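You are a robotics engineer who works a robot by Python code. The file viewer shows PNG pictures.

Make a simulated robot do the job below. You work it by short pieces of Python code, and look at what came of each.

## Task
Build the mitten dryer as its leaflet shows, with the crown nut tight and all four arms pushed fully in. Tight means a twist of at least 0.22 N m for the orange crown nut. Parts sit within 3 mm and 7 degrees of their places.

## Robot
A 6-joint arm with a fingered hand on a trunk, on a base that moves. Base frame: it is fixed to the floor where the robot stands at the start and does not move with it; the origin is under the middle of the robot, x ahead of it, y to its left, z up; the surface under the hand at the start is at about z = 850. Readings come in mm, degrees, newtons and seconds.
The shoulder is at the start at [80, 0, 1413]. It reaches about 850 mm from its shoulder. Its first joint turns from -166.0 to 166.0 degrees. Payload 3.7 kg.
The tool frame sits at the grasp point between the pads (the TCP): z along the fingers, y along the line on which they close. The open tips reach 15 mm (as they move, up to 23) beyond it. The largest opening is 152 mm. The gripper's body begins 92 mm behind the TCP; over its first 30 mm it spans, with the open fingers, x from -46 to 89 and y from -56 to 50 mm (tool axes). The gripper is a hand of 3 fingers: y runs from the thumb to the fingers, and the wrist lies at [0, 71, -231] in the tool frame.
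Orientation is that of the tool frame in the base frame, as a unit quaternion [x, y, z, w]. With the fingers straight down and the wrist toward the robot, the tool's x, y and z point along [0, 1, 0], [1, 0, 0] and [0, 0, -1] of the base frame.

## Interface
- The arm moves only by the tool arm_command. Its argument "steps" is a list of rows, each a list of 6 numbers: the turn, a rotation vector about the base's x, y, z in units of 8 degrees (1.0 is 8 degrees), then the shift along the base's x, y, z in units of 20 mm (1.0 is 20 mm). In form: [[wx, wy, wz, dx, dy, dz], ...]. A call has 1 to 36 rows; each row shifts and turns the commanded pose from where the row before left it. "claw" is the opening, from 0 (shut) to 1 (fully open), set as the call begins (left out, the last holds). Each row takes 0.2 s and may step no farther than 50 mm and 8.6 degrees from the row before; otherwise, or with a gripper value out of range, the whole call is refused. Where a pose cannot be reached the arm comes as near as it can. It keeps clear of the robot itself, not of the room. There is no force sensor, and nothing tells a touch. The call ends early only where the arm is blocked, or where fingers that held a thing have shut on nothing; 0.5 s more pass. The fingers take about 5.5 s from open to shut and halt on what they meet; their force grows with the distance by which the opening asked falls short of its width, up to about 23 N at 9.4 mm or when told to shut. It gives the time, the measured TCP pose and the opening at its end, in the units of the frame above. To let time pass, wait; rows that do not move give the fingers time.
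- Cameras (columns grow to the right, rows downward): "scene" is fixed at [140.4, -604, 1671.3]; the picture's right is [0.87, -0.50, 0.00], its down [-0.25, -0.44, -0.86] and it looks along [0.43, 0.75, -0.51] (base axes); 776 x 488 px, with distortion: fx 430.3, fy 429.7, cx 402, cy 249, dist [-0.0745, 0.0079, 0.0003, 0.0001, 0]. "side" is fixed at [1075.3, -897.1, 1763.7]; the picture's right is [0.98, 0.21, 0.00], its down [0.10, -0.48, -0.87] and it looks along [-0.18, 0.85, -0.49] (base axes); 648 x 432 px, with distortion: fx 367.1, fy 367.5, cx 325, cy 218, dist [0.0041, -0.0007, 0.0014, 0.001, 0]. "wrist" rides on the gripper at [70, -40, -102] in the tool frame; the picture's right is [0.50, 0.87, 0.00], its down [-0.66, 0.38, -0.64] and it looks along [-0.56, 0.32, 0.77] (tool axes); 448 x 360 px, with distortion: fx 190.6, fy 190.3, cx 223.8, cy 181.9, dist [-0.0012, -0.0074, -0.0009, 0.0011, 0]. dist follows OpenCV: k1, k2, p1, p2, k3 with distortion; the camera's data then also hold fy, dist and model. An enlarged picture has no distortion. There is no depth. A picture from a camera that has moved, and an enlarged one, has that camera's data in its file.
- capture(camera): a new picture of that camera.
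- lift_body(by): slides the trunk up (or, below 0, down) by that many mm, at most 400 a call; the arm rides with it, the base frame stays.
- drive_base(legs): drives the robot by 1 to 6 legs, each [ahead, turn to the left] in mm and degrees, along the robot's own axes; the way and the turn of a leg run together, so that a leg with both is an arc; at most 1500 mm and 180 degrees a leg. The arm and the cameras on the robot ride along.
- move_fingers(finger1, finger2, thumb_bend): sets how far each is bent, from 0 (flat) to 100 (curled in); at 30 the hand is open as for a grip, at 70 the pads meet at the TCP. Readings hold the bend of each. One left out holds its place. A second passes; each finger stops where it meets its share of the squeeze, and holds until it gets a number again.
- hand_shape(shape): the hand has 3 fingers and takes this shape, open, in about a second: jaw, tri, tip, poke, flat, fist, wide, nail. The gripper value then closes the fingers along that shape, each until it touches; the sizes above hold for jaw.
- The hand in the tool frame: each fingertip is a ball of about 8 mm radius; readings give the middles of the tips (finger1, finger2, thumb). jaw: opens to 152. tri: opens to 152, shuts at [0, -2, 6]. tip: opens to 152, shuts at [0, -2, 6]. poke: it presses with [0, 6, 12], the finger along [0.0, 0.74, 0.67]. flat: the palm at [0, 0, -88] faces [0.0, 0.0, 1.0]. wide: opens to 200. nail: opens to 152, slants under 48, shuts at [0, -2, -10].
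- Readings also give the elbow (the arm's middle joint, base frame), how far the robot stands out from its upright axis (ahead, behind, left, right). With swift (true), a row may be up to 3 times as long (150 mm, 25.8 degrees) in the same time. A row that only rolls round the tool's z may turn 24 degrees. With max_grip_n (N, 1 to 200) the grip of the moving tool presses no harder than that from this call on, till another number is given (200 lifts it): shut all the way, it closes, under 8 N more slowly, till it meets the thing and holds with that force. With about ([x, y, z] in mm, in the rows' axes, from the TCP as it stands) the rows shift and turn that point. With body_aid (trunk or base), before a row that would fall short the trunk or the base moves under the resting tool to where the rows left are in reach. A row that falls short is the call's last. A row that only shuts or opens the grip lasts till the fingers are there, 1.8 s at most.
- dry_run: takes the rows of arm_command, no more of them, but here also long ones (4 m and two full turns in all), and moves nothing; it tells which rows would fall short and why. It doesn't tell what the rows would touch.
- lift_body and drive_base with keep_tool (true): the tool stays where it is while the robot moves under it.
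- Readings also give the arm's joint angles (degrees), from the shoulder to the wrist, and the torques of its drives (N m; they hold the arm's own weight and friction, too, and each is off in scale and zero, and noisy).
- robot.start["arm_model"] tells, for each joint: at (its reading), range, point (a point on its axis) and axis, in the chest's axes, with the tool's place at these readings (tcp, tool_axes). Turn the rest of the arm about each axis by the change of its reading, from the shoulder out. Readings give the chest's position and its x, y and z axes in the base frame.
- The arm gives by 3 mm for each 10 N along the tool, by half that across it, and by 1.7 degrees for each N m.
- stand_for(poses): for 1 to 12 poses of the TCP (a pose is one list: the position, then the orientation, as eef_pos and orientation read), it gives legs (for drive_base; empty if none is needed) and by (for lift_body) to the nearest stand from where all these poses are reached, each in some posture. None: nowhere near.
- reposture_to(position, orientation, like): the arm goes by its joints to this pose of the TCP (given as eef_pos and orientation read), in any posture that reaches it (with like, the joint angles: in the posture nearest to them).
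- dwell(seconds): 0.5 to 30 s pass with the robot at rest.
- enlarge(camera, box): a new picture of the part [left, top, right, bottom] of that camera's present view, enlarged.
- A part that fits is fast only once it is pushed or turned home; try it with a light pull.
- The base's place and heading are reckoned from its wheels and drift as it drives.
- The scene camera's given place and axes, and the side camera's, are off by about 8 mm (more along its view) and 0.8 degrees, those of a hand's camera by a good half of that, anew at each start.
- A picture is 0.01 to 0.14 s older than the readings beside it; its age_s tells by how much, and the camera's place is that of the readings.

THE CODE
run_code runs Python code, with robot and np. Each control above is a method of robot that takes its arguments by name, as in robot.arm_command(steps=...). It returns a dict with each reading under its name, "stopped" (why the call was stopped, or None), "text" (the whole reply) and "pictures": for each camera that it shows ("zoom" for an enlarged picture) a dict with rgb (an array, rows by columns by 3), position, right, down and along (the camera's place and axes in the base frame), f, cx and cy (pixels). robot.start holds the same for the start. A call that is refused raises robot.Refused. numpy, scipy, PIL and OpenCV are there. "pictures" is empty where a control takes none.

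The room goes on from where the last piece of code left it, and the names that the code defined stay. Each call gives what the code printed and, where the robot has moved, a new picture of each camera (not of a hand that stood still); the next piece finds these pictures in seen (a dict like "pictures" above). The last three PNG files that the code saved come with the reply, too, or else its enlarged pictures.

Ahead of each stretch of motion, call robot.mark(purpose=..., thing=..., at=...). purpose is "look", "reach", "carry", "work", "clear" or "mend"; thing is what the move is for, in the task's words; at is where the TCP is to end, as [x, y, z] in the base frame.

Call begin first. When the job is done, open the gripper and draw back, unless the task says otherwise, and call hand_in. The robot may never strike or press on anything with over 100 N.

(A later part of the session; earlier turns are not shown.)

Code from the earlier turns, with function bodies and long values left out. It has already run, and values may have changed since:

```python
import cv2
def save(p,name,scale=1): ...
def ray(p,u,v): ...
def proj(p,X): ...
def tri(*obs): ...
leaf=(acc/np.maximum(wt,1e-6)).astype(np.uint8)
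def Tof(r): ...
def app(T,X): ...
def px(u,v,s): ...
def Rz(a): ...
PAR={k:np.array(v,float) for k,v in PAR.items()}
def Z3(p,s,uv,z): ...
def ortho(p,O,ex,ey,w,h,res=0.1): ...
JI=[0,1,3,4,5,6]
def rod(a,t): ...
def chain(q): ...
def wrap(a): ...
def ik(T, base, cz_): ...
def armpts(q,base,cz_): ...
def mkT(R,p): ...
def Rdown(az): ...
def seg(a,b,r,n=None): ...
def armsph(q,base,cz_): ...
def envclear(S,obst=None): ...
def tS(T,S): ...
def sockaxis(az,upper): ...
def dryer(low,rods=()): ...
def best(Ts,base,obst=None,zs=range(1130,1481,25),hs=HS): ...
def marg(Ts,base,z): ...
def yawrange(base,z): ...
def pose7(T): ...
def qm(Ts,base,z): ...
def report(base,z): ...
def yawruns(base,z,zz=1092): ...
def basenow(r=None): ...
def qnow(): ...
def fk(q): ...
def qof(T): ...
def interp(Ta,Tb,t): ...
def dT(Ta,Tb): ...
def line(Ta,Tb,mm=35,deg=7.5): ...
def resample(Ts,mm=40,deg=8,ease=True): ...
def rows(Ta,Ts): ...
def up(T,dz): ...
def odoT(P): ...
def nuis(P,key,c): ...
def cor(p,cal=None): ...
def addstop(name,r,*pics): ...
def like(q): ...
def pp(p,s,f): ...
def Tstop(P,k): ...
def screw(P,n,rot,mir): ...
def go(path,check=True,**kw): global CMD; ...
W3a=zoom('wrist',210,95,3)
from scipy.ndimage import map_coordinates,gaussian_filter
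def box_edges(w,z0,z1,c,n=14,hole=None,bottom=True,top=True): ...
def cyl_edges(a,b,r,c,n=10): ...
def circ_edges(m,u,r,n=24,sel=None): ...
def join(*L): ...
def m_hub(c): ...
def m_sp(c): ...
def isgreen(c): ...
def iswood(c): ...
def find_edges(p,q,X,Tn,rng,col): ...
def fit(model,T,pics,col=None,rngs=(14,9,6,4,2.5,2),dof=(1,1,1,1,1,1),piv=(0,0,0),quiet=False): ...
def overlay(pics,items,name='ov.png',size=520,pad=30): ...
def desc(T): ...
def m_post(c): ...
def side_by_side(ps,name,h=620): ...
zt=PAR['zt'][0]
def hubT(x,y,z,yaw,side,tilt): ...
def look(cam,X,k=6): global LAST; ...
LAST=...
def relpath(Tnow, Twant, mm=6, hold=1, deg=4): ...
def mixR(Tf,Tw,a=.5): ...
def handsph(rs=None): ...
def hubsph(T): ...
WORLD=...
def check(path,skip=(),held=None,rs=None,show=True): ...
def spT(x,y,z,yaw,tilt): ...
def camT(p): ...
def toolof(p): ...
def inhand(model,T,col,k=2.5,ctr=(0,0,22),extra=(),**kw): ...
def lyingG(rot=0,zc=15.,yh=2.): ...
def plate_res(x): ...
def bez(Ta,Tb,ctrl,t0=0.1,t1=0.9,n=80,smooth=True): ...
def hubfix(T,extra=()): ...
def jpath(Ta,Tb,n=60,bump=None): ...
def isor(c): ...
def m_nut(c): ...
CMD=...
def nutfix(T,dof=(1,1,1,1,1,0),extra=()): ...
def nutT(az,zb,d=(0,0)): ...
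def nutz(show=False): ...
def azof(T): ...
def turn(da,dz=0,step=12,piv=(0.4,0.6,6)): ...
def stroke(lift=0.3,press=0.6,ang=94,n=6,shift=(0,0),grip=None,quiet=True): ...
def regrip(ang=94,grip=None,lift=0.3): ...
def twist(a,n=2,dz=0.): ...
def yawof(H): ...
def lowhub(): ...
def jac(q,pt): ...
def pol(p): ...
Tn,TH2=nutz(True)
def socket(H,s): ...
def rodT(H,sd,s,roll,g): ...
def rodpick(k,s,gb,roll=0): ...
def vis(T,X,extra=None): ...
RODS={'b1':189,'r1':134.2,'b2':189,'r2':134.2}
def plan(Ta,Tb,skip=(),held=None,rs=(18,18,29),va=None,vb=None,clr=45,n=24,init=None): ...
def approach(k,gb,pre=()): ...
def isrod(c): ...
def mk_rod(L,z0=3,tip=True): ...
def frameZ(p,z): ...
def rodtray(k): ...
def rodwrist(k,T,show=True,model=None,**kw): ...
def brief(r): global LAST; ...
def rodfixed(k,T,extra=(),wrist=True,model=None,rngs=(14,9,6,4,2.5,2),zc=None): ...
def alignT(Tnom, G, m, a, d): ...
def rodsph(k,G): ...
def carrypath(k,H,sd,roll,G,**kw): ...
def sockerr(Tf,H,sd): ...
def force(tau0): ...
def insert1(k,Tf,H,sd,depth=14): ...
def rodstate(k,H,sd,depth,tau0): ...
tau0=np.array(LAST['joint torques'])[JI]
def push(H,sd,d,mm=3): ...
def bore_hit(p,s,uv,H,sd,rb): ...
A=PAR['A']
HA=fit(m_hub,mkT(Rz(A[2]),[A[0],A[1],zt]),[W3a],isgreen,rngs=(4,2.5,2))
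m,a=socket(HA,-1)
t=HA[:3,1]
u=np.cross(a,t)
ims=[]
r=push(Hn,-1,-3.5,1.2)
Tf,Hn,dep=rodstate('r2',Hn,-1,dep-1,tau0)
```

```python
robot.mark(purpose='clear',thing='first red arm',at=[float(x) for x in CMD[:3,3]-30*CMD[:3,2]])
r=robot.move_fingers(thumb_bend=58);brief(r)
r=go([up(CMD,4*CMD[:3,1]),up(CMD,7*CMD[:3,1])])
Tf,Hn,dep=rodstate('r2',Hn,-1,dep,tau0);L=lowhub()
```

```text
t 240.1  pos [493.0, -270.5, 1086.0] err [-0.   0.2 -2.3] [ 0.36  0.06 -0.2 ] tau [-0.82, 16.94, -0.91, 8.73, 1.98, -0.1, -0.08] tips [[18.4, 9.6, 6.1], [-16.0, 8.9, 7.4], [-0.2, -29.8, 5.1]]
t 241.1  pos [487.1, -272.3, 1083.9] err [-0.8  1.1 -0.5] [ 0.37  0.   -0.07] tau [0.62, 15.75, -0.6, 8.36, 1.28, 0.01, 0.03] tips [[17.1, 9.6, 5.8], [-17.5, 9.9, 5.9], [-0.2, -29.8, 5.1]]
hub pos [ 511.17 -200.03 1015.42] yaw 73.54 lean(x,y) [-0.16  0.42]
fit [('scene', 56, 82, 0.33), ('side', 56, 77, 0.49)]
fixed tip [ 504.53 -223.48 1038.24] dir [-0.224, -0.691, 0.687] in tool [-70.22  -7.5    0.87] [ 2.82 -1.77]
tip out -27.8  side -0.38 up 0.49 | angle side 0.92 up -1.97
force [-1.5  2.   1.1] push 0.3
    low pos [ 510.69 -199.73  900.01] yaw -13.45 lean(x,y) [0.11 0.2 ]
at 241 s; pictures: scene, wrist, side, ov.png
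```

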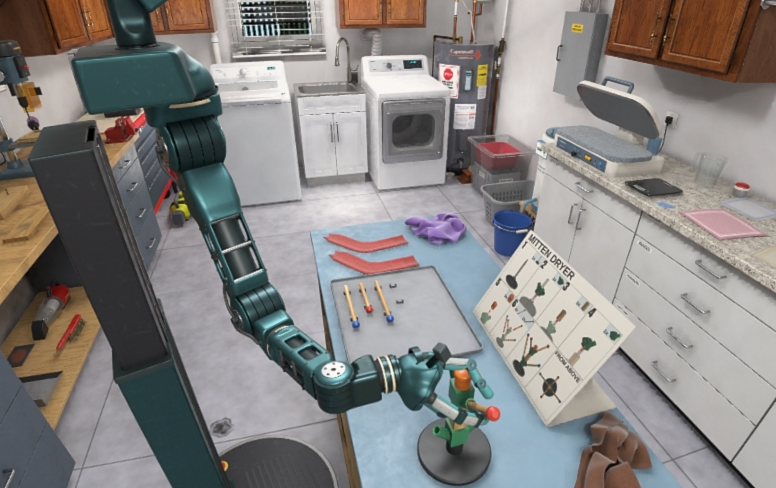

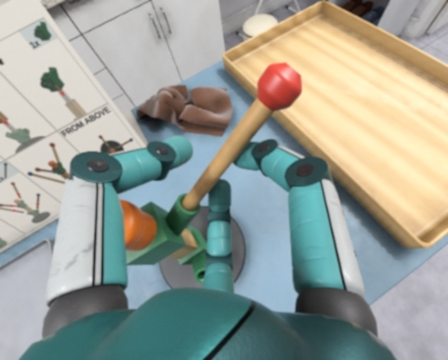

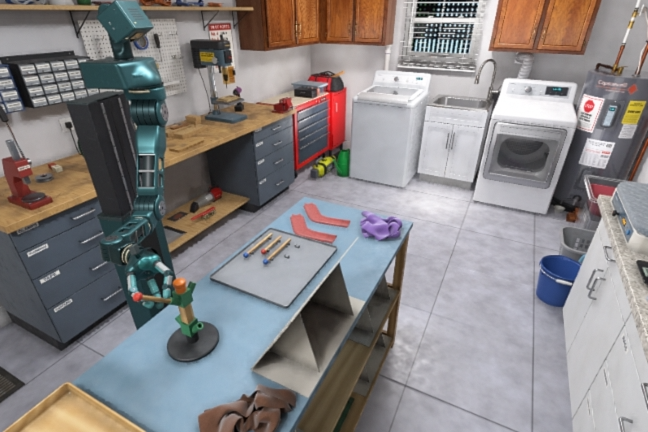

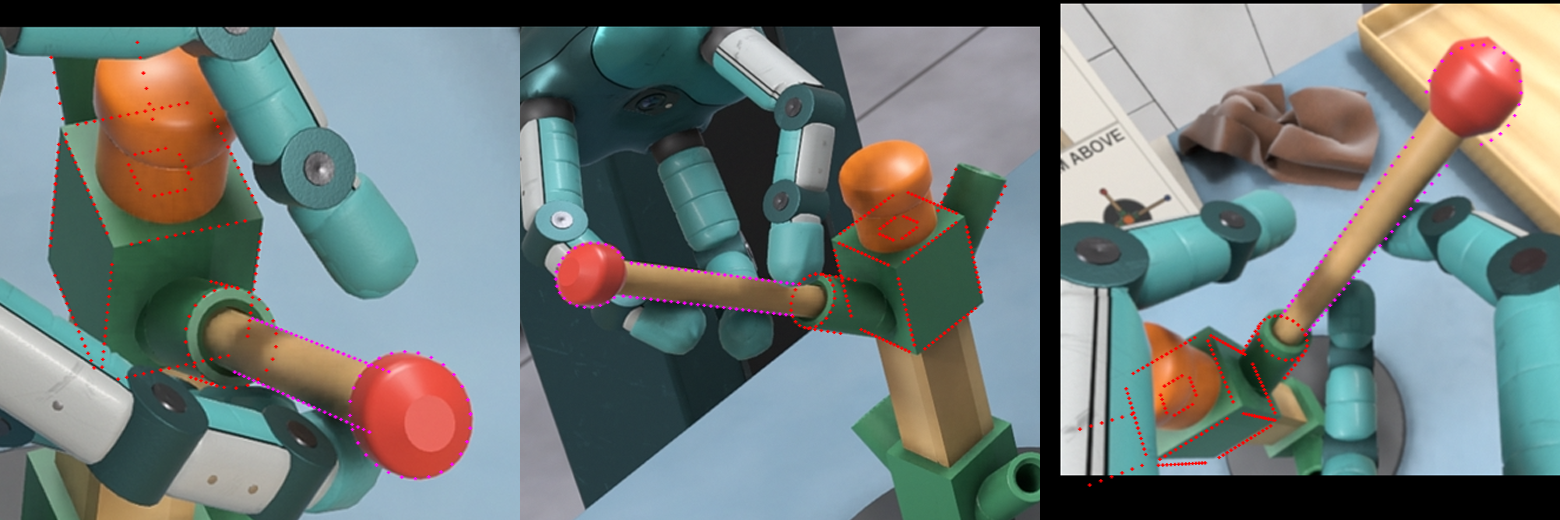

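```python
TH2=Hn;TH1=L;WORLD['hub1']=hubsph(TH1);WORLD['hub2']=hubsph(TH2);WORLD['r2']=rodsph('r2',Tf)
ax=Tf[:3,2];ballc=app(Tf,[0,0,RODS['r2']]);th=np.array([0,-29.6,5.0])
def pressT(d): return mkT(CMD[:3,:3],ballc+(19.5+d)*ax-CMD[:3,:3]@th)
Tq=pressT(9);zt_=CMD[:3,2]
path=resample(bez(CMD,Tq,[CMD[:3,3]-55*zt_+5*ax,Tq[:3,3]-55*zt_+15*ax]),mm=24)
o=check(path)
robot.mark(purpose='work',thing='first red arm',at=[float(x) for x in pressT(-2)[:3,3]])
r=go(path+[pressT(5),pressT(3)]);tau0=np.array(LAST['joint torques'])[JI]
for d in (-1,-2.5,-4,-5.5):
    r=go(line(CMD,pressT(d),1.4))
    Tf2,Hn,dep=rodstate('r2',TH2,-1,28.5,tau0);F=-force(tau0)@ax
    if F>9 or np.linalg.norm(dT(Hn,TH2)[1])>1.2: break
```

```text
[(49, -3, 'r2'), (47, 5, 'r2'), (45, 18, 'r2'), (43, 22, 'r2'), (42, 17, 'r2'), (41, 15, 'r2'), (42, 10, 'r2'), (43, 7, 'r2')]
t 244.0  pos [445.2, -340.3, 1131.7] err [0.8 0.1 0.2] [ 0.3   0.06 -0.13] tau [1.27, 19.39, -1.08, 8.79, 1.17, 0.01, 0.04] tips [[17.1, 9.6, 5.8], [-17.2, 9.9, 6.3], [-0.2, -32.8, 5.9]]
t 245.0  pos [444.5, -338.6, 1129.3] err [-0.8 -1.   0.5] [ 0.3   0.06 -0.13] tau [0.78, 18.27, -1.02, 9.33, 1.16, 0.19, 0.05] tips [[17.1, 9.6, 5.8], [-17.2, 9.9, 6.3], [-0.2, -32.8, 5.9]]
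hub pos [ 511.07 -199.95 1015.6 ] yaw 73.76 lean(x,y) [-0.08  0.32]
fit [('scene', 47, 82, 0.13), ('side', 59, 77, 0.5)]
fixed tip [ 504.48 -222.46 1037.96] dir [-0.197, -0.707, 0.679] in tool [-154.64  -38.32    8.53] [ 2.24 -0.06]
tip out -28.8  side -0.04 up 0.86 | angle side -0.61 up -2.49
force [ 0.6 -0.  -0.3] push 0.3
t 245.6  pos [445.0, -337.2, 1129.1] err [-0.6 -0.6  1.3] [ 0.37  0.   -0.07] tau [-0.04, 18.53, -1.14, 7.89, 1.32, -0.04, -0.01] tips [[17.1, 9.6, 5.8], [-17.2, 9.9, 6.3], [-0.2, -32.8, 5.9]]
hub pos [ 511.08 -199.89 1015.42] yaw 73.81 lean(x,y) [-0.08  0.28]
fit [('scene', 45, 82, 0.18), ('side', 50, 77, 0.44)]
fixed tip [ 504.58 -222.56 1037.78] dir [-0.2, -0.704, 0.682] in tool [-154.25  -35.64    9.9 ] [ 2.1  -0.31]
tip out -28.7  side -0.14 up 0.79 | angle side -0.32 up -2.27
force [ 3.1 -1.5 -2.1] push 1.1
t 246.5  pos [444.8, -336.5, 1127.6] err [-1.2 -1.   0.9] [ 0.22  0.07 -0.25] tau [-0.4, 15.45, -0.47, 7.15, 1.04, -0.23, 0.07] tips [[17.1, 9.6, 5.8], [-17.2, 9.9, 6.3], [0.1, -32.5, 5.8]]
hub pos [ 511.03 -199.89 1015.44] yaw 73.84 lean(x,y) [-0.01  0.26]
fit [('scene', 42, 82, 0.12), ('side', 53, 77, 0.48)]
fixed tip [ 504.4  -222.25 1037.77] dir [-0.196, -0.71, 0.677] in tool [-152.74  -37.11    9.81] [2.27 0.31]
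tip out -28.9  side 0.12 up 0.95 | angle side -0.57 up -2.65
force [ 3.1 -0.1 -4.9] push 4.0
t 247.4  pos [445.0, -334.2, 1128.2] err [-1.3  0.3  2.5] [ 0.29 -0.13 -0.33] tau [-0.96, 13.38, -1.34, 5.76, 0.53, -0.59, 0.2] tips [[17.1, 9.6, 5.8], [-17.2, 9.9, 6.3], [0.4, -31.3, 9.4]]
hub pos [ 511.07 -199.91 1015.43] yaw 73.92 lean(x,y) [-0.05  0.29]
fit [('scene', 37, 82, 0.11), ('side', 35, 77, 0.53)]
fixed tip [ 503.39 -228.4  1042.78] dir [-0.2, -0.706, 0.679] in tool [-144.1   -36.45   10.16] [2.02 0.04]
tip out -21.0  side -0.58 up 0.08 | angle side -0.26 up -2.47
force [ 3.8  0.4 -8.3] push 6.9
at 247 s; pictures: scene, wrist, side, ov.png
```

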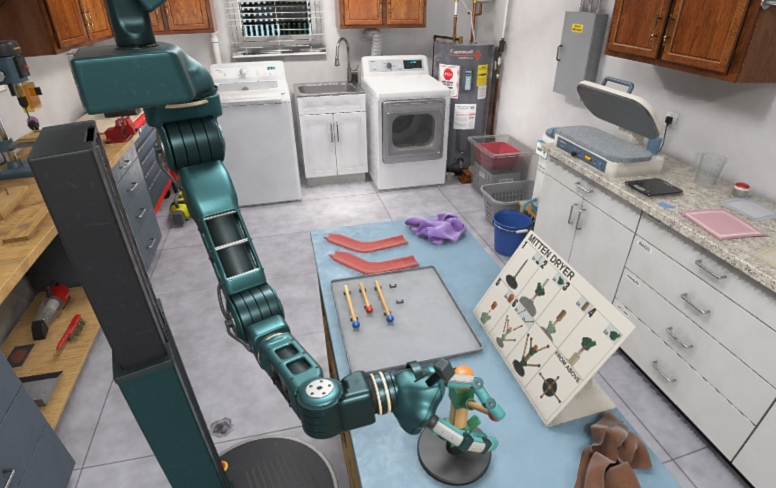

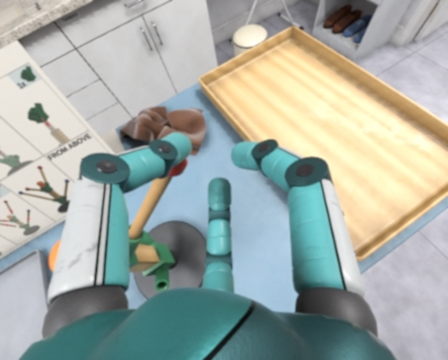

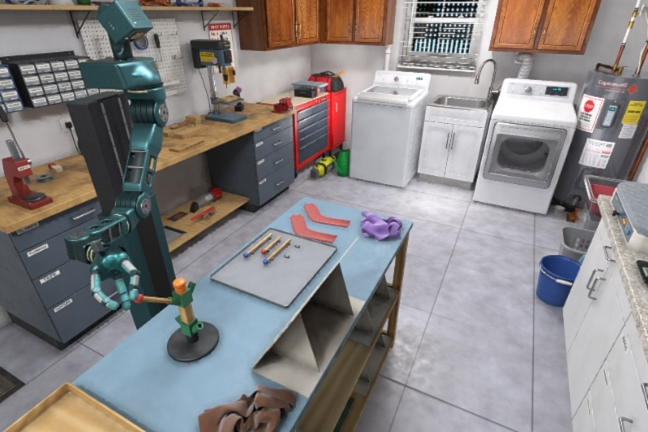

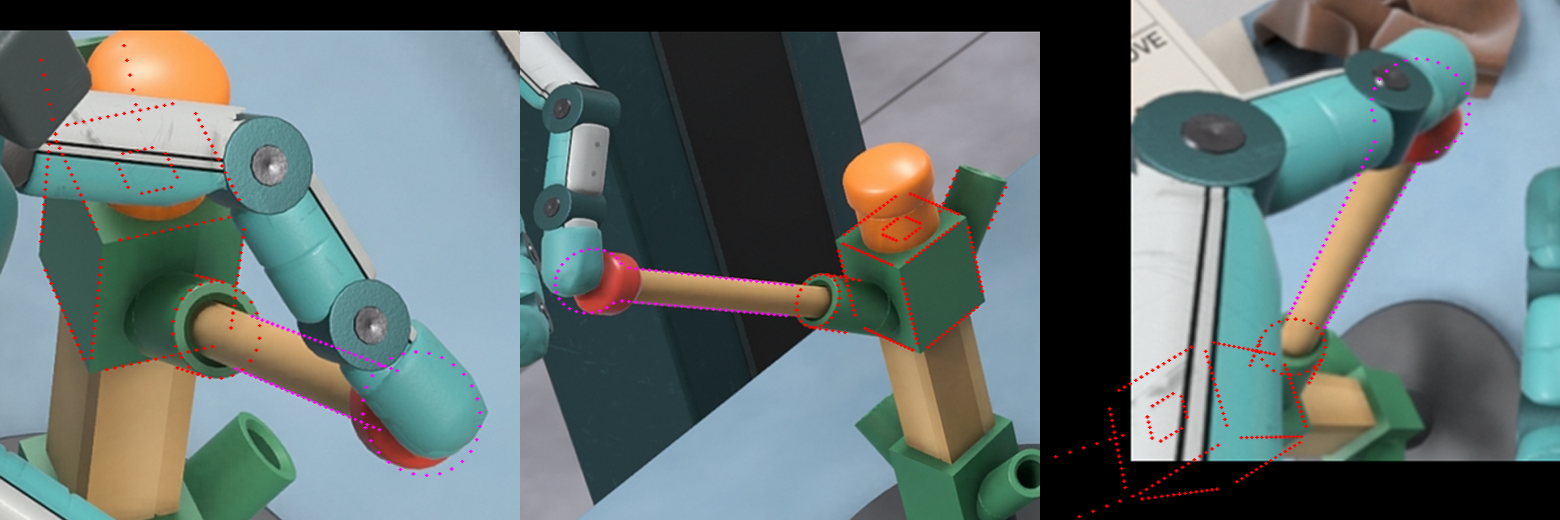

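```python
def collar(k,H,sd,T):
    # distance from the socket's mouth to where the wood meets the ball, seen on the near side of the rod
    m,a=socket(H,sd);out=[]
    for cam in ('scene','side'):
        p=look(cam,app(T,[0,0,RODS[k]-30]));q=cor(p);ax=T[:3,2];o=T[:3,3]+ax*((m-T[:3,3])@ax)
        s=np.arange(RODS[k]-65,RODS[k]-20,.1);v=q['position']-(o+s.mean()*ax);v-=ax*(v@ax);v/=np.linalg.norm(v);w=np.cross(ax,v);l=[]
        for ph in (-.6,0,.6):
            uv=proj(q,o+s[:,None]*ax+6*(np.cos(ph)*v+np.sin(ph)*w));c=np.stack([map_coordinates(p['rgb'][...,i].astype(float),[uv[:,1],uv[:,0]],order=1) for i in range(3)],-1)
            b_=((c[:,0]>c[:,1]*1.9)&(c[:,1]<c[:,2]*1.45)) if k[0]=='r' else (c[:,2]>c[:,0]*1.3)&(c[:,2]>c[:,1]*1.3)
            l.append(round(float(s[b_.argmax()]),1) if b_.any() else None)
        out.append(l)
    return out
print(collar('r2',TH2,-1,Tf2))
r=go([up(CMD,-1.3*ax-1.2*CMD[:3,1]),up(CMD,-2.6*ax-2.4*CMD[:3,1])]);print(force(tau0),-force(tau0)@ax)
Tf2,Hn,dep=rodstate('r2',TH2,-1,28.8,tau0);print(collar('r2',Hn,-1,Tf2));L=lowhub()
```

```text
[[None, None, 91.8], [96.3, 96.5, 96.1]]
t 248.3  pos [447.5, -333.9, 1128.9] err [-1.1 -2.1  3.6] [ 0.36 -0.33 -0.4 ] tau [-2.07, 13.38, -0.61, 5.18, 0.4, -1.18, 0.42] tips [[17.1, 9.6, 5.8], [-17.2, 9.9, 6.3], [0.3, -32.0, 5.3]]
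[ 5.16  1.71 -8.85] 8.409974542825436
hub pos [ 511.1  -199.89 1015.46] yaw 73.82 lean(x,y) [-0.06  0.26]
fit [('scene', 50, 82, 0.24), ('side', 53, 77, 0.52)]
fixed tip [ 504.15 -222.46 1037.58] dir [-0.2, -0.697, 0.689] in tool [-151.65  -33.48   10.31] [ 1.49 -0.53]
tip out -28.9  side 0.33 up 0.61 | angle side -0.21 up -1.69
force [ 5.2  1.7 -8.8] push 8.5
[[None, 90.5, 90.4], [97.1, 97.0, 96.4]]
    low pos [ 510.67 -199.81  900.04] yaw -13.33 lean(x,y) [0.13 0.52]
at 248 s; pictures: scene, wrist, side, ov.png
```

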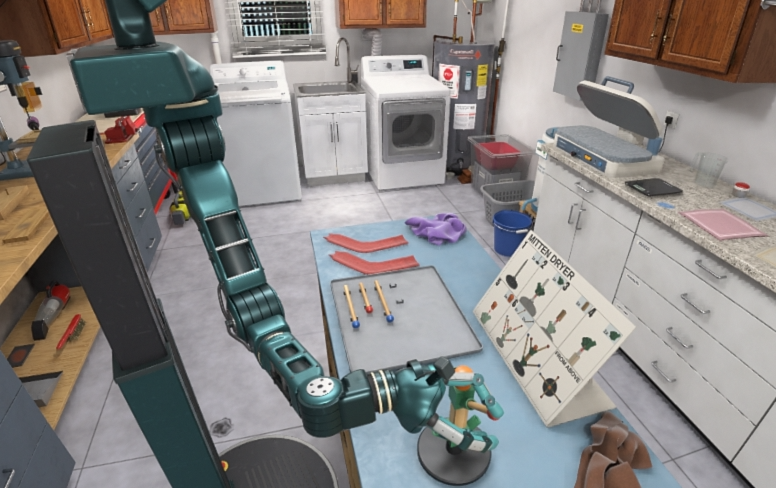

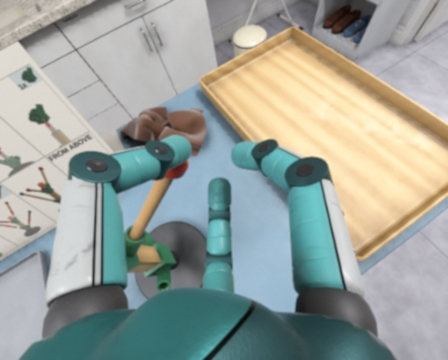

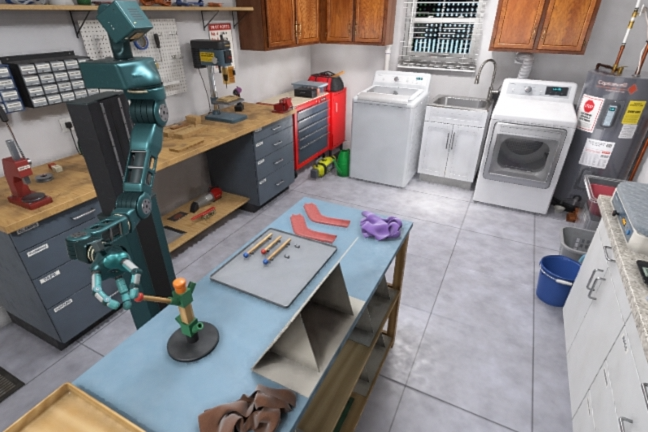

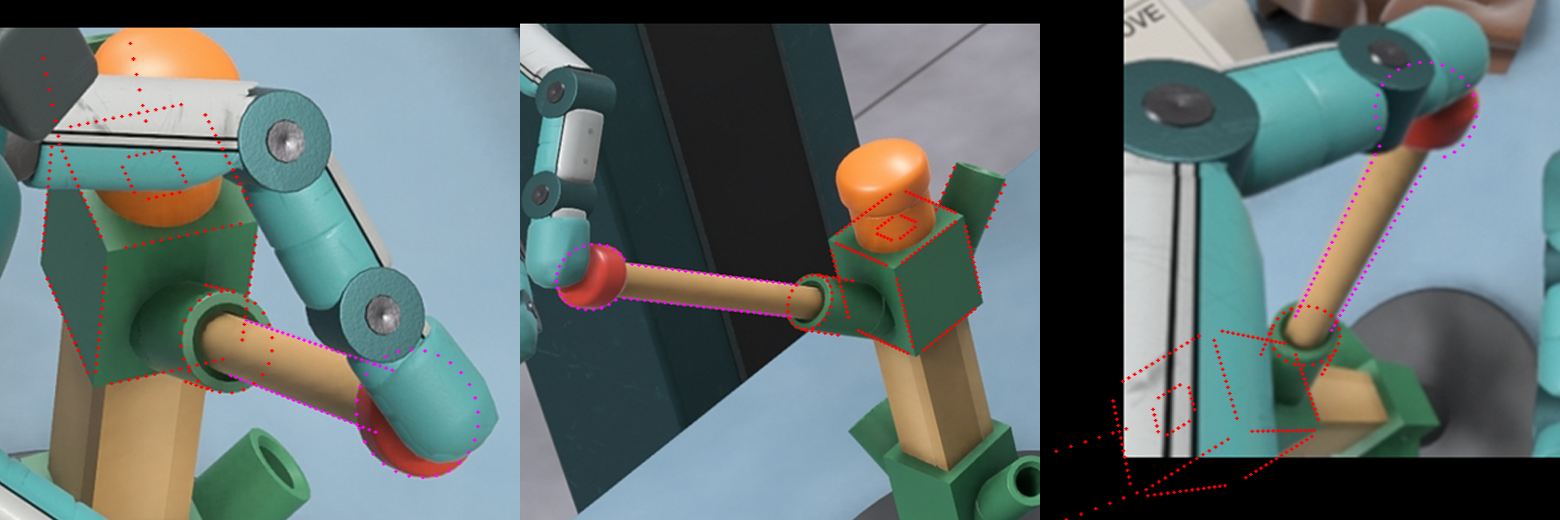

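```python
def axforce(tau0,pt,a):
    J=jac(qnow(),pt)[:,:3]@(-a);sg=np.array([.8,.8,.5,.25,.15,.08]);dt=np.array(LAST['joint torques'])[JI]-tau0;return float((J*dt/sg**2).sum()/(J*J/sg**2).sum())
print(axforce(tau0,ballc,ax))
r=go([up(CMD,-1.5*ax),up(CMD,-3*ax)]);print(axforce(tau0,ballc,ax))
Tf2,Hn,dep=rodstate('r2',TH2,-1,28.8,tau0);print(collar('r2',Hn,-1,Tf2))
```

```text
6.988429977309542
t 249.1  pos [446.6, -332.7, 1128.1] err [-2.7 -3.   4.9] [ 0.28 -0.41 -0.59] tau [-3.36, 9.3, -1.19, 3.55, -0.15, -1.97, 0.62] tips [[17.1, 9.6, 5.8], [-17.2, 9.9, 6.3], [0.8, -31.0, 5.3]]
11.149141451015213
hub pos [ 511.06 -199.87 1015.44] yaw 73.84 lean(x,y) [-0.04  0.26]
fit [('scene', 48, 82, 0.23), ('side', 54, 77, 0.53)]
fixed tip [ 504.21 -222.53 1037.6 ] dir [-0.204, -0.696, 0.688] in tool [-152.63  -33.88    9.53] [ 1.58 -0.26]
tip out -28.8  side 0.23 up 0.59 | angle side 0.05 up -1.75
force [  6.1   4.5 -13.4] push 13.8
[[None, 90.7, 90.4], [96.9, 96.9, 96.3]]
at 249 s; pictures: scene, wrist, side, ov.png
```

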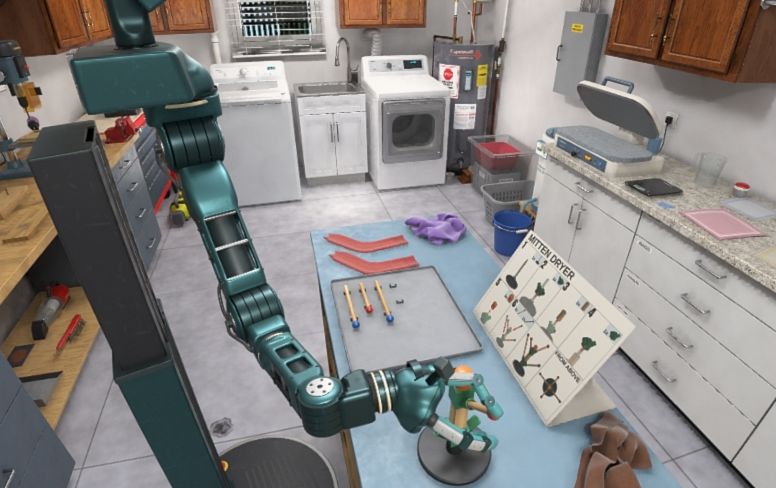

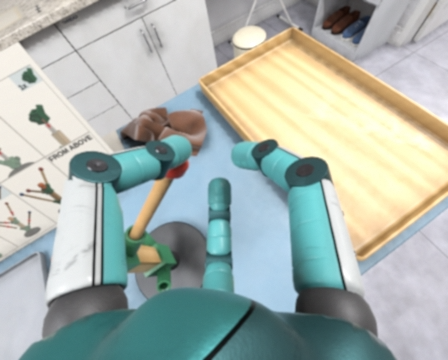

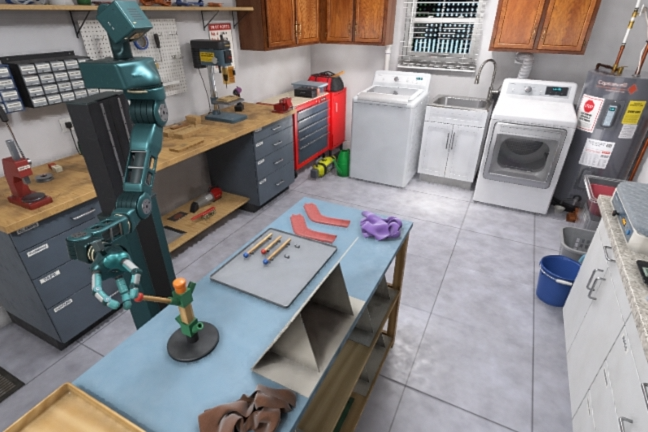

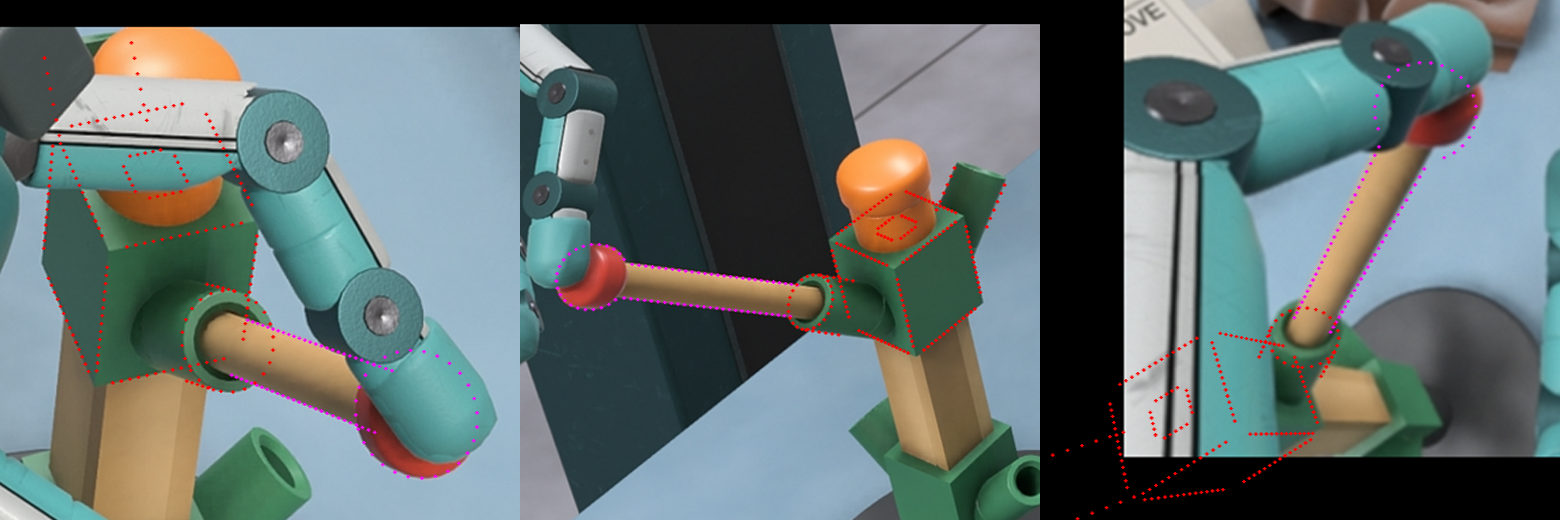

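```python
TH2=Hn;WORLD['hub2']=hubsph(TH2);WORLD['r2']=rodsph('r2',Tf2);RO=np.array([0,-4.,6.3])
def approach(k,gb,pre=()):
    Tg=rodpick(k,-1,gb);Tp=up(Tg,np.array([0,0,40])+3*Tg[:3,1]);T0_=pre[-1] if len(pre) else CMD
    path=resample([CMD]+list(pre)+plan(T0_,Tp),mm=46,deg=8.3)+[up(Tg,np.array([0,0,dz])+dy*Tg[:3,1]) for dz,dy in ((25,3),(12,3),(3,2.5),(0,1),(0,-1.2))]
    return Tg,path
def golong(path,**kw):
    if len(path)>36:
        r=go(path[:len(path)-36],**kw);assert not r['stopped'];path=path[len(path)-36:]
    return go(path,**kw)
robot.mark(purpose='clear',thing='first red arm',at=[float(x) for x in CMD[:3,3]+24*ax-25*CMD[:3,2]])
r=go([up(CMD,8*ax),up(CMD,17*ax-2*CMD[:3,2]),up(CMD,23*ax-12*CMD[:3,2]),up(CMD,26*ax-28*CMD[:3,2])])
Tf2,TH2,dep=rodstate('r2',TH2,-1,28.8,None);TH1=lowhub();WORLD['r2']=rodsph('r2',Tf2);WORLD['hub1']=hubsph(TH1)
Tg,path=approach('b2',72);o=check(path);print(len(path),np.array([T[:3,3] for T in path]).round().astype(int).tolist())
d=robot.dry_run(steps=rows(CMD,path[:36]));print(d['text'])
if min(x[0] for x in o)>3 and min(x[1] for x in o[:-5])>18 and 'every row' in d['text']:
    robot.mark(purpose='reach',thing='first blue arm',at=[float(x) for x in Tg[:3,3]])
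    r=golong(path);G,Tw,p=rodwrist('b2',rodtray('b2'))
```

```text
t 250.4  pos [424.9, -330.1, 1154.7] err [-0.1  0.5  1.4] [ 0.44  0.14 -0.01] tau [0.75, 18.44, -0.58, 7.6, 1.36, 0.31, 0.06] tips [[17.1, 9.6, 5.8], [-17.2, 9.9, 6.3], [-0.6, -29.9, 5.4]]
hub pos [ 511.12 -199.9  1015.62] yaw 73.76 lean(x,y) [-0.12  0.25]
fit [('scene', 36, 82, 0.13), ('side', 67, 77, 0.5)]
fixed tip [ 504.14 -222.76 1038.18] dir [-0.197, -0.707, 0.68] in tool [-169.45  -36.21   38.6 ] [ 2.25 -0.1 ]
tip out -28.3  side 0.23 up 0.73 | angle side -0.62 up -2.38
    low pos [ 511.43 -200.58  900.37] yaw -13.13 lean(x,y) [-0.48  0.76]
[(39, 25, 'r2'), (35, 29, 'r2'), (31, 38, 'r2'), (27, 47, 'r2'), (23, 54, 'r2'), (20, 56, 'nut'), (17, 52, 'nut'), (14, 45, 'nut'), (12, 44, 'nut'), (11, 50, 'nut'), (10, 59, 'nut'), (9, 66, 'hub2'), (8, 68, 'hub2'), (8, 72, 'hub2'), (8, 80, 'hub2'), (8, 92, 'hub2'), (9, 107, 'hub2'), (10, 120, 'hub2'), (11, 127, 'hub2'), (12, 134, 'hub2'), (13, 141, 'hub2'), (14, 144, 'hub2'), (16, 141, 'env'), (17, 136, 'env'), (19, 130, 'b2'), (21, 117, 'b2'), (22, 104, 'b2'), (24, 93, 'b2'), (26, 82, 'b2'), (29, 72, 'b2'), (31, 64, 'b2'), (33, 57, 'b2'), (31, 53, 'b2'), (28, 50, 'b2'), (25, 45, 'b2'), (22, 39, 'b2'), (20, 33, 'b2'), (18, 30, 'b2'), (18, 28, 'b2'), (19, 15, 'b2'), (20, 5, 'b2'), (20, 1, 'b2'), (20, -1, 'b2'), (20, -3, 'b2')]
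44 [[426, -322, 1153], [427, -306, 1152], [429, -284, 1151], [433, -263, 1151], [438, -242, 1150], [443, -220, 1149], [450, -198, 1147], [457, -176, 1145], [466, -154, 1143], [475, -132, 1140], [484, -109, 1136], [493, -86, 1132], [502, -63, 1127], [511, -41, 1121], [520, -19, 1115], [527, 3, 1107], [535, 24, 1100], [541, 44, 1091], [547, 64, 1082], [552, 82, 1073], [556, 100, 1063], [560, 116, 1053], [564, 131, 1043], [568, 145, 1033], [571, 158, 1023], [575, 171, 1013], [578, 182, 1003], [582, 193, 993], [586, 204, 984], [590, 214, 975], [594, 225, 966], [598, 235, 958], [602, 245, 950], [605, 256, 942], [607, 267, 935], [609, 278, 928], [610, 288, 921], [609, 296, 916], [609, 300, 914], [609, 300, 899], [609, 300, 886], [609, 300, 877], [611, 300, 874], [613, 299, 874]]
every row is in reach
fingertips at the last pose, as now bent (base frame): [[592.0, 269.0, 920.0], [608.0, 298.0, 927.0], [635.0, 266.0, 919.0]]
t 252.5  pos [457.4, -175.9, 1143.8] err [-0.   0.5 -1.6] [0.31 0.17 0.09] tau [0.6, 13.54, -1.04, 7.34, 1.39, 0.09, 0.01] tips [[17.1, 9.6, 5.8], [-17.2, 9.9, 6.3], [-0.6, -29.9, 5.4]]
t 260.8  pos [612.2, 297.1, 874.0] err [-0.8 -1.9  0.3] [ 0.27  0.21 -0.16] tau [0.82, 11.8, -0.72, 7.84, -0.31, 0.66, 0.0] tips [[17.1, 9.6, 5.8], [-17.2, 9.9, 6.3], [-0.6, -29.9, 5.4]]
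fit [('wrist', 108, 134, 0.23)]
in tool: tip [-115.83   -3.3     7.08] dir [-0.39 -0.78] at x=0 [ 0.   -4.09  5.5 ]
at 261 s; pictures: scene, wrist, side, ov.png
```

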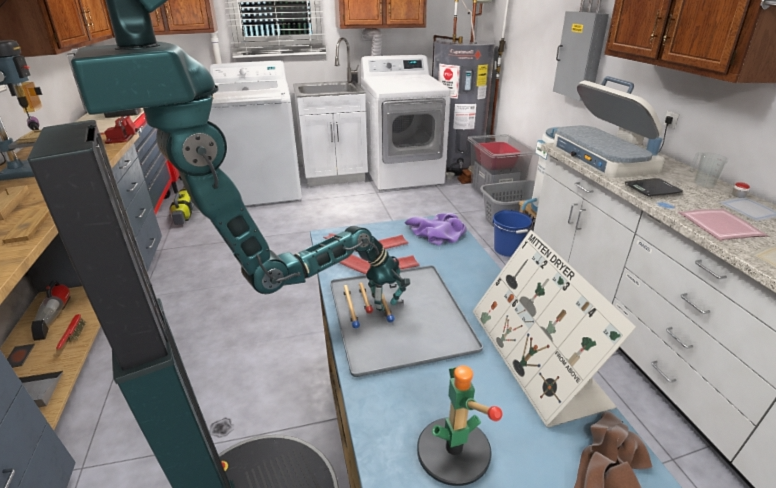

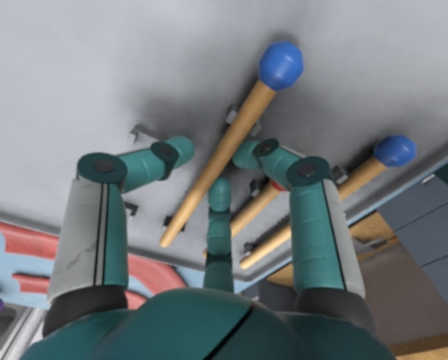

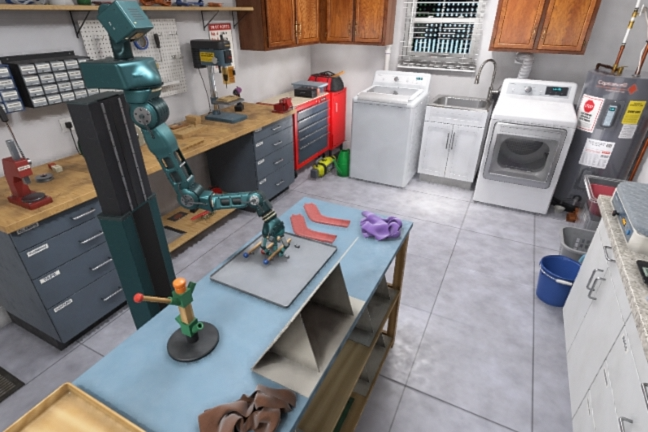

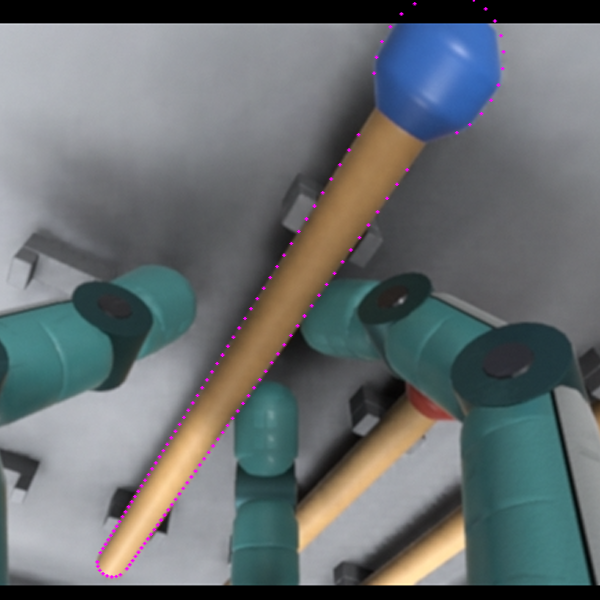

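```python
import inspect
print(np.round(CMD,3)); print(WORLD.keys())
print(desc(TH1),desc(TH2))
```

```text
[[ -0.27  -0.96   0.   612.98]
 [ -0.96   0.27   0.   299.  ]
 [  0.     0.    -1.   873.73]
 [  0.     0.     0.     1.  ]]
dict_keys(['post', 'hub1', 'hub2', 'sp', 'nut', 'b1', 'r1', 'b2', 'r2'])
pos [ 511.43 -200.58  900.37] yaw -13.13 lean(x,y) [-0.48  0.76] pos [ 511.12 -199.9  1015.62] yaw 73.76 lean(x,y) [-0.12  0.25]
at 261 s; pictures: none, as the robot has not moved
```

```python
k='b2'
r=robot.move_fingers(thumb_bend=70);brief(r)
H_=lowhub()
m_,a_=socket(H_,1)
robot.mark(purpose='carry',thing='first blue arm',at=[float(v) for v in rodT(H_,1,-1,-68,124)[:3,3]])
go([CMD,CMD,up(CMD,2),up(CMD,6),up(CMD,11)])
T=up(rodtray(k),11); G,Tw,p=rodwrist(k,T,False); Tf,pics=rodfixed(k,T)
H_=lowhub();nutz()
```

```text
t 262.1  pos [612.7, 296.9, 874.1] err [-0.3 -2.1  0.4] [ 0.25  0.05 -0.16] tau [0.52, 10.98, -0.59, 7.43, -0.32, 0.39, 0.06] tips [[18.6, 10.3, 7.1], [-18.2, 10.7, 6.7], [0.1, -13.3, 8.0]]
    low pos [ 510.7  -199.69  900.13] yaw -13.32 lean(x,y) [0.08 0.17]
t 263.6  pos [611.6, 299.0, 884.8] err [-1.4  0.   0.1] [ 0.25  0.05 -0.16] tau [0.4, 11.21, -1.08, 7.89, -0.26, 0.46, -0.01] tips [[14.0, 7.8, 3.6], [-14.0, 7.8, 4.7], [0.6, -3.7, 4.8]]
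fit [('wrist', 21, 134, 0.57)]
in tool: tip [-114.11   -2.66    6.32] dir [ 3.9  13.56] at x=0 [ 0.    5.35 34.19]
fit [('scene', 32, 139, 0.22), ('side', 34, 136, 0.57)]
fixed tip [647.79 412.05 885.26] dir [-0.294, -0.956, 0.009] in tool [-119.65   -5.03    1.37] [ 1.57 -0.82]
    low pos [ 510.68 -199.7   900.14] yaw -13.31 lean(x,y) [0.1  0.18]
nut [ 510.96 -200.02 1061.19] gap -0.03 | hub pos [ 511.14 -199.96 1015.69] yaw 73.73 lean(x,y) [-0.08  0.23]
at 264 s; pictures: scene, wrist, side, ov.png
```

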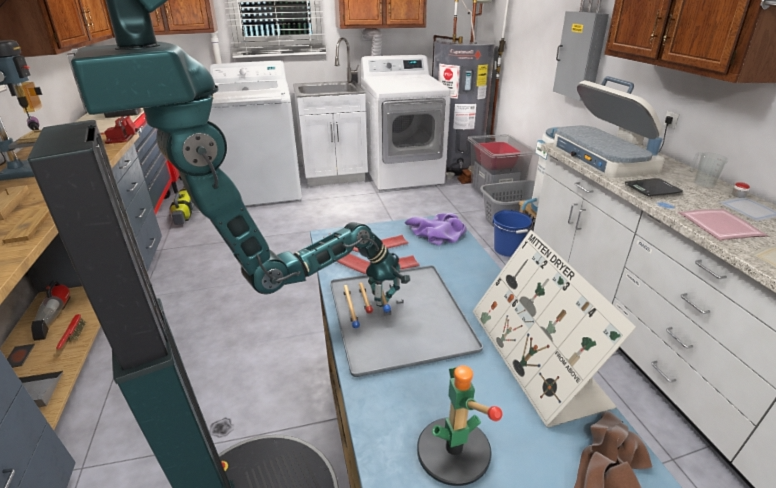

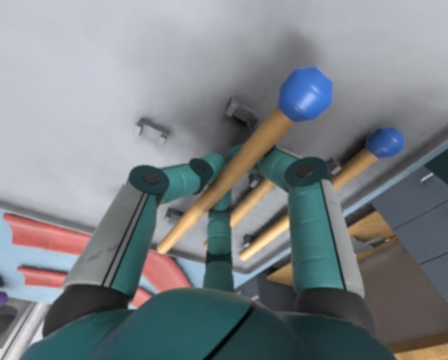

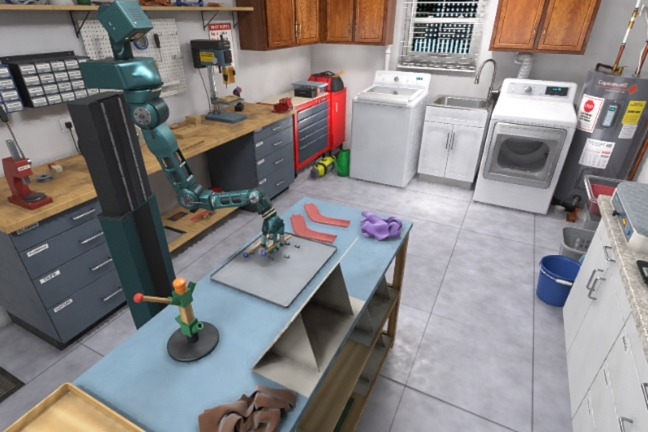

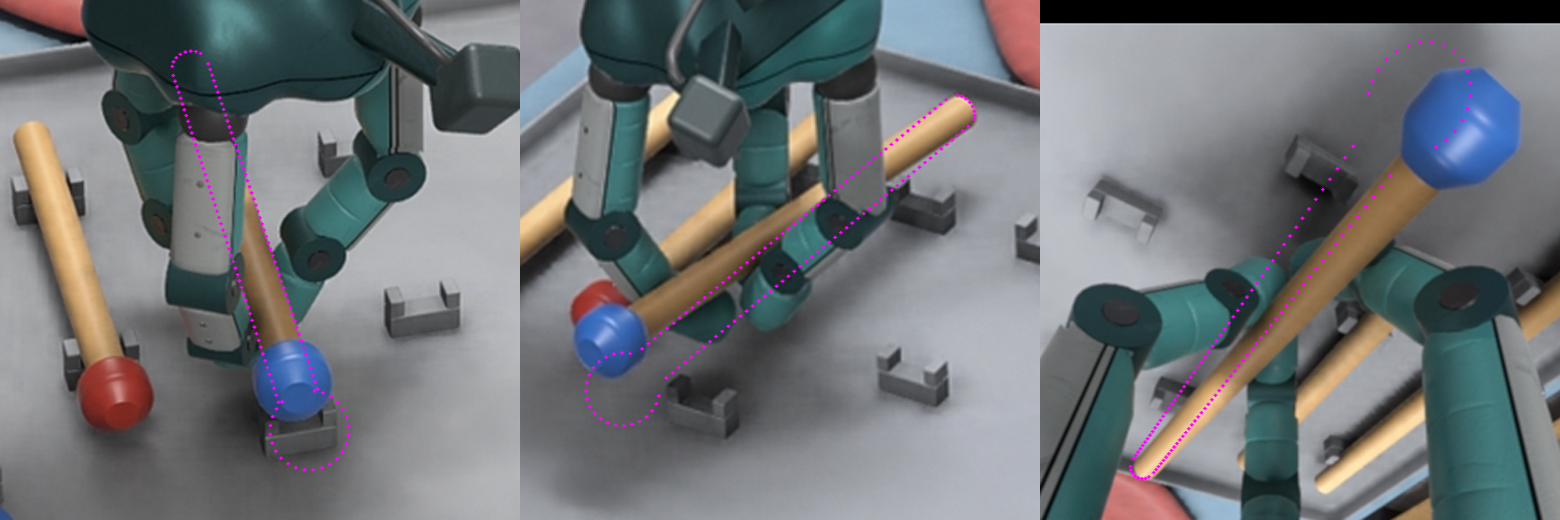

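```python
TH1=H_;WORLD['hub1']=hubsph(TH1)
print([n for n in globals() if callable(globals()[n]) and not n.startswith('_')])
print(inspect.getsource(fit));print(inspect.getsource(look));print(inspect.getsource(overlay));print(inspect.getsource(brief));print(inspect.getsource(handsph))
print(LAST['text'])
```

```text
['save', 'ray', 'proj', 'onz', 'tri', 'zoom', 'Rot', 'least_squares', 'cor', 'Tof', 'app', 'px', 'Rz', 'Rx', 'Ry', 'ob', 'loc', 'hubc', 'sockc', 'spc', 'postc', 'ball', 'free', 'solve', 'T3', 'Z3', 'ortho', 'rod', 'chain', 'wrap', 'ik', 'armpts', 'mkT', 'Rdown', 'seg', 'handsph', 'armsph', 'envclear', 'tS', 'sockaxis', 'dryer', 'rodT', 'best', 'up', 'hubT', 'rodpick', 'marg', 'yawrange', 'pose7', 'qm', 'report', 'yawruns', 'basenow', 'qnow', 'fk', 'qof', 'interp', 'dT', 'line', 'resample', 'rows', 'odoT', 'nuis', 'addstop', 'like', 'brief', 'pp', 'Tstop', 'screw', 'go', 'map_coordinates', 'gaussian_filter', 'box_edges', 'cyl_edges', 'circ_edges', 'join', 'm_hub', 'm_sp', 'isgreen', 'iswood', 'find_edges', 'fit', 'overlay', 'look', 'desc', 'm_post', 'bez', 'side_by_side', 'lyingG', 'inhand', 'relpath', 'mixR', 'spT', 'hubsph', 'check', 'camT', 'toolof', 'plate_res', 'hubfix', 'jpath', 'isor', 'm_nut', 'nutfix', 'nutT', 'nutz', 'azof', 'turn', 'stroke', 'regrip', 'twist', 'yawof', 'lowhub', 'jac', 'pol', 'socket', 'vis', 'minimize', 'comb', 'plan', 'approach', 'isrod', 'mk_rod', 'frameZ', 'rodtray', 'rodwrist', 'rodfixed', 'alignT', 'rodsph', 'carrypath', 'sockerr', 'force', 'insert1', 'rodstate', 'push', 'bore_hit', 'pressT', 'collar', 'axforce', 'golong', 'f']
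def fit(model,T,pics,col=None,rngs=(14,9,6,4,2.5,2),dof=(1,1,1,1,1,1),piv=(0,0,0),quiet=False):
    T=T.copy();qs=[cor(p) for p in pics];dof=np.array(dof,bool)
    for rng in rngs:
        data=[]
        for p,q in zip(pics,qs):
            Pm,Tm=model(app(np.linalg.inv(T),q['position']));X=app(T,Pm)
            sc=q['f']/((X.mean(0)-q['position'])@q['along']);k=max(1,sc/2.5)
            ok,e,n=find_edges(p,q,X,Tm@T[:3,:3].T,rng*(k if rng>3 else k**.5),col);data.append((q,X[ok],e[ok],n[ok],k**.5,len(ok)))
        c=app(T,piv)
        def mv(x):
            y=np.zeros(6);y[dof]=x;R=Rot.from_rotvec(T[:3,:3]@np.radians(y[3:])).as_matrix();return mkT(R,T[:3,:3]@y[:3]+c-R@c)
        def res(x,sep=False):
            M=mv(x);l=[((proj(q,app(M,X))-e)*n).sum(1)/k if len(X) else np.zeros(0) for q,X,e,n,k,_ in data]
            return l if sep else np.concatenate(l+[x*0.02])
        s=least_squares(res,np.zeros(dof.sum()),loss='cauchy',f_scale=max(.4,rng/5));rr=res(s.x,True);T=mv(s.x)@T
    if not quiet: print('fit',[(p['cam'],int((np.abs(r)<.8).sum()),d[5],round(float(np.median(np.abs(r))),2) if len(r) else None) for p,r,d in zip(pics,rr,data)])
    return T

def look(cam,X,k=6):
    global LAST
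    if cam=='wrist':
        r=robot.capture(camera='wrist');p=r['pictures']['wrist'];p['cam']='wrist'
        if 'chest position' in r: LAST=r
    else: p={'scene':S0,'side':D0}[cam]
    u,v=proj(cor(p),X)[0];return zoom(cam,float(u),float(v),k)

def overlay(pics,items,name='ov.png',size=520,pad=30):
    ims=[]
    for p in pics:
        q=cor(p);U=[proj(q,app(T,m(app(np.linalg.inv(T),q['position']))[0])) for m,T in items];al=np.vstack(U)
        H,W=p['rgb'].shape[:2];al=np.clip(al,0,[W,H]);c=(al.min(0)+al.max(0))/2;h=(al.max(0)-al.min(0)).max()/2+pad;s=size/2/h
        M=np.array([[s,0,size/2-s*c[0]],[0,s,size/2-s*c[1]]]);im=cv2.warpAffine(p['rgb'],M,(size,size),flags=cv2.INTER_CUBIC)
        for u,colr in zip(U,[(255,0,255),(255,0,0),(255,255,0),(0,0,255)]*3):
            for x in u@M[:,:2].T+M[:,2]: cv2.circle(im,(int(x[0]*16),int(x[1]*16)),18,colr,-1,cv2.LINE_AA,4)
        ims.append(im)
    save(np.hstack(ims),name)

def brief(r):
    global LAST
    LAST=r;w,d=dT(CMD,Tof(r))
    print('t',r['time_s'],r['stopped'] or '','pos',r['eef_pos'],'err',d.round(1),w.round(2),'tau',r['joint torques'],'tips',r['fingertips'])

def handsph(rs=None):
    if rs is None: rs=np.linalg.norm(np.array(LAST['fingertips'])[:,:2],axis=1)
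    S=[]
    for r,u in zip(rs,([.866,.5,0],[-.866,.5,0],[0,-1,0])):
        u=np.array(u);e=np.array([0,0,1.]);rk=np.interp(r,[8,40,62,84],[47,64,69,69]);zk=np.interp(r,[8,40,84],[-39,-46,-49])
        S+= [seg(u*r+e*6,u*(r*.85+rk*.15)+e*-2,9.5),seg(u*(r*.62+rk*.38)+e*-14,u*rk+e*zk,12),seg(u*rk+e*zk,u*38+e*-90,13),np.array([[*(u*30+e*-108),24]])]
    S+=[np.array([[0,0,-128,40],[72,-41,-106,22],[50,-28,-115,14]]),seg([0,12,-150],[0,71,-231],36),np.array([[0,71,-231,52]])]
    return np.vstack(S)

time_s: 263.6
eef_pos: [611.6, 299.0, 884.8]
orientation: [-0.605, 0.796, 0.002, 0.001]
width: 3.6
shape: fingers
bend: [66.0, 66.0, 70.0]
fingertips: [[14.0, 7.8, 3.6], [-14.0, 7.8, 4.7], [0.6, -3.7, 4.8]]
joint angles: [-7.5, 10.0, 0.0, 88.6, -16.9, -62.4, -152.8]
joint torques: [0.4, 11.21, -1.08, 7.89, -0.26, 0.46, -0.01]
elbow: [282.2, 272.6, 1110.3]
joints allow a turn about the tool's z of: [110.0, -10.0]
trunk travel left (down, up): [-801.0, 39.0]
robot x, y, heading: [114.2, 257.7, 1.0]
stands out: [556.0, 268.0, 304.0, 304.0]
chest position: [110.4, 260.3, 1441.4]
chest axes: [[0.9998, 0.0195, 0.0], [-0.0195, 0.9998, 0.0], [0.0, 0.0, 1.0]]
at 264 s; pictures: none, as the robot has not moved
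```

```python
from scipy import ndimage as ndi
def blueblobs(p):
    a=p['rgb'].astype(float);m=(a[...,2]>a[...,0]*1.6)&(a[...,2]>a[...,1]*1.35)&(a[...,2]>60)
    m=ndi.binary_fill_holes(ndi.binary_opening(m,iterations=2));l,n=ndi.label(m)
    return [(np.round(ndi.center_of_mass(l==i)[::-1],1).tolist(),int((l==i).sum())) for i in range(1,n+1) if (l==i).sum()>150]
for p in pics: print(p['cam'],p['rgb'].shape,blueblobs(p))
side_by_side(pics) if False else None
save(np.hstack([cv2.resize(p['rgb'],(int(p['rgb'].shape[1]*480/p['rgb'].shape[0]),480)) for p in pics]),'a.png')
```

```text
scene (487, 776, 3) [([418.3, 332.1], 1726), ([233.4, 428.8], 1634)]
side (436, 648, 3) [([223.7, 262.6], 833), ([116.2, 271.6], 770)]
wrist (358, 448, 3) [([355.9, 75.3], 5735)]
at 264 s; pictures: none, as the robot has not moved
```

```python
Bc,e=tri((cor(pics[0]),418.3,332.1),(cor(pics[1]),223.7,262.6),(cor(pics[2]),355.9,75.3));print(Bc,e)
tip0=Tf[:3,3];d=Bc-tip0;d/=np.linalg.norm(d)
Ti=frameZ(Bc-189*d,d)
Tf,pics=rodfixed(k,Ti,rngs=(6,4,2.5,2))
G,Tw,p=rodwrist(k,Tf,False)
Gf=np.linalg.inv(Tof(LAST))@Tf
for g in (G,Gf):
    for x in (-35,0,35):
        t=(x-g[0,3])/g[0,2];print(app(g,[0,0,t]).round(1),end=' ')
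    print()
print('tray',rodtray(k)[:3,3],app(rodtray(k),[0,0,189]),'now',Tf[:3,3],app(Tf,[0,0,189]))
```

```text
[588.43 231.9  905.13] [1.2, 1.3, 1.0]
fit [('scene', 39, 142, 0.31), ('side', 99, 136, 0.24)]
fixed tip [648.16 412.83 883.94] dir [-0.313, -0.944, 0.103] in tool [-120.49   -5.18    2.69] [ 2.81 -6.21]
fit [('wrist', 109, 133, 0.25)]
in tool: tip [-118.06   -3.59    1.18] dir [ 2.34 -6.37] at x=0 [  0.     1.26 -12.04]
[-35.   -0.2  -8.1] [  0.    1.3 -12. ] [ 35.    2.7 -16. ] 
[-35.   -0.6  -7.8] [  0.    1.1 -11.5] [ 35.    2.8 -15.3] 
tray [646.69 411.07 867.43] [596.59 228.83 867.43] now [648.16 412.83 883.94] [589.1  234.35 903.4 ]
at 264 s; pictures: ov.png
```

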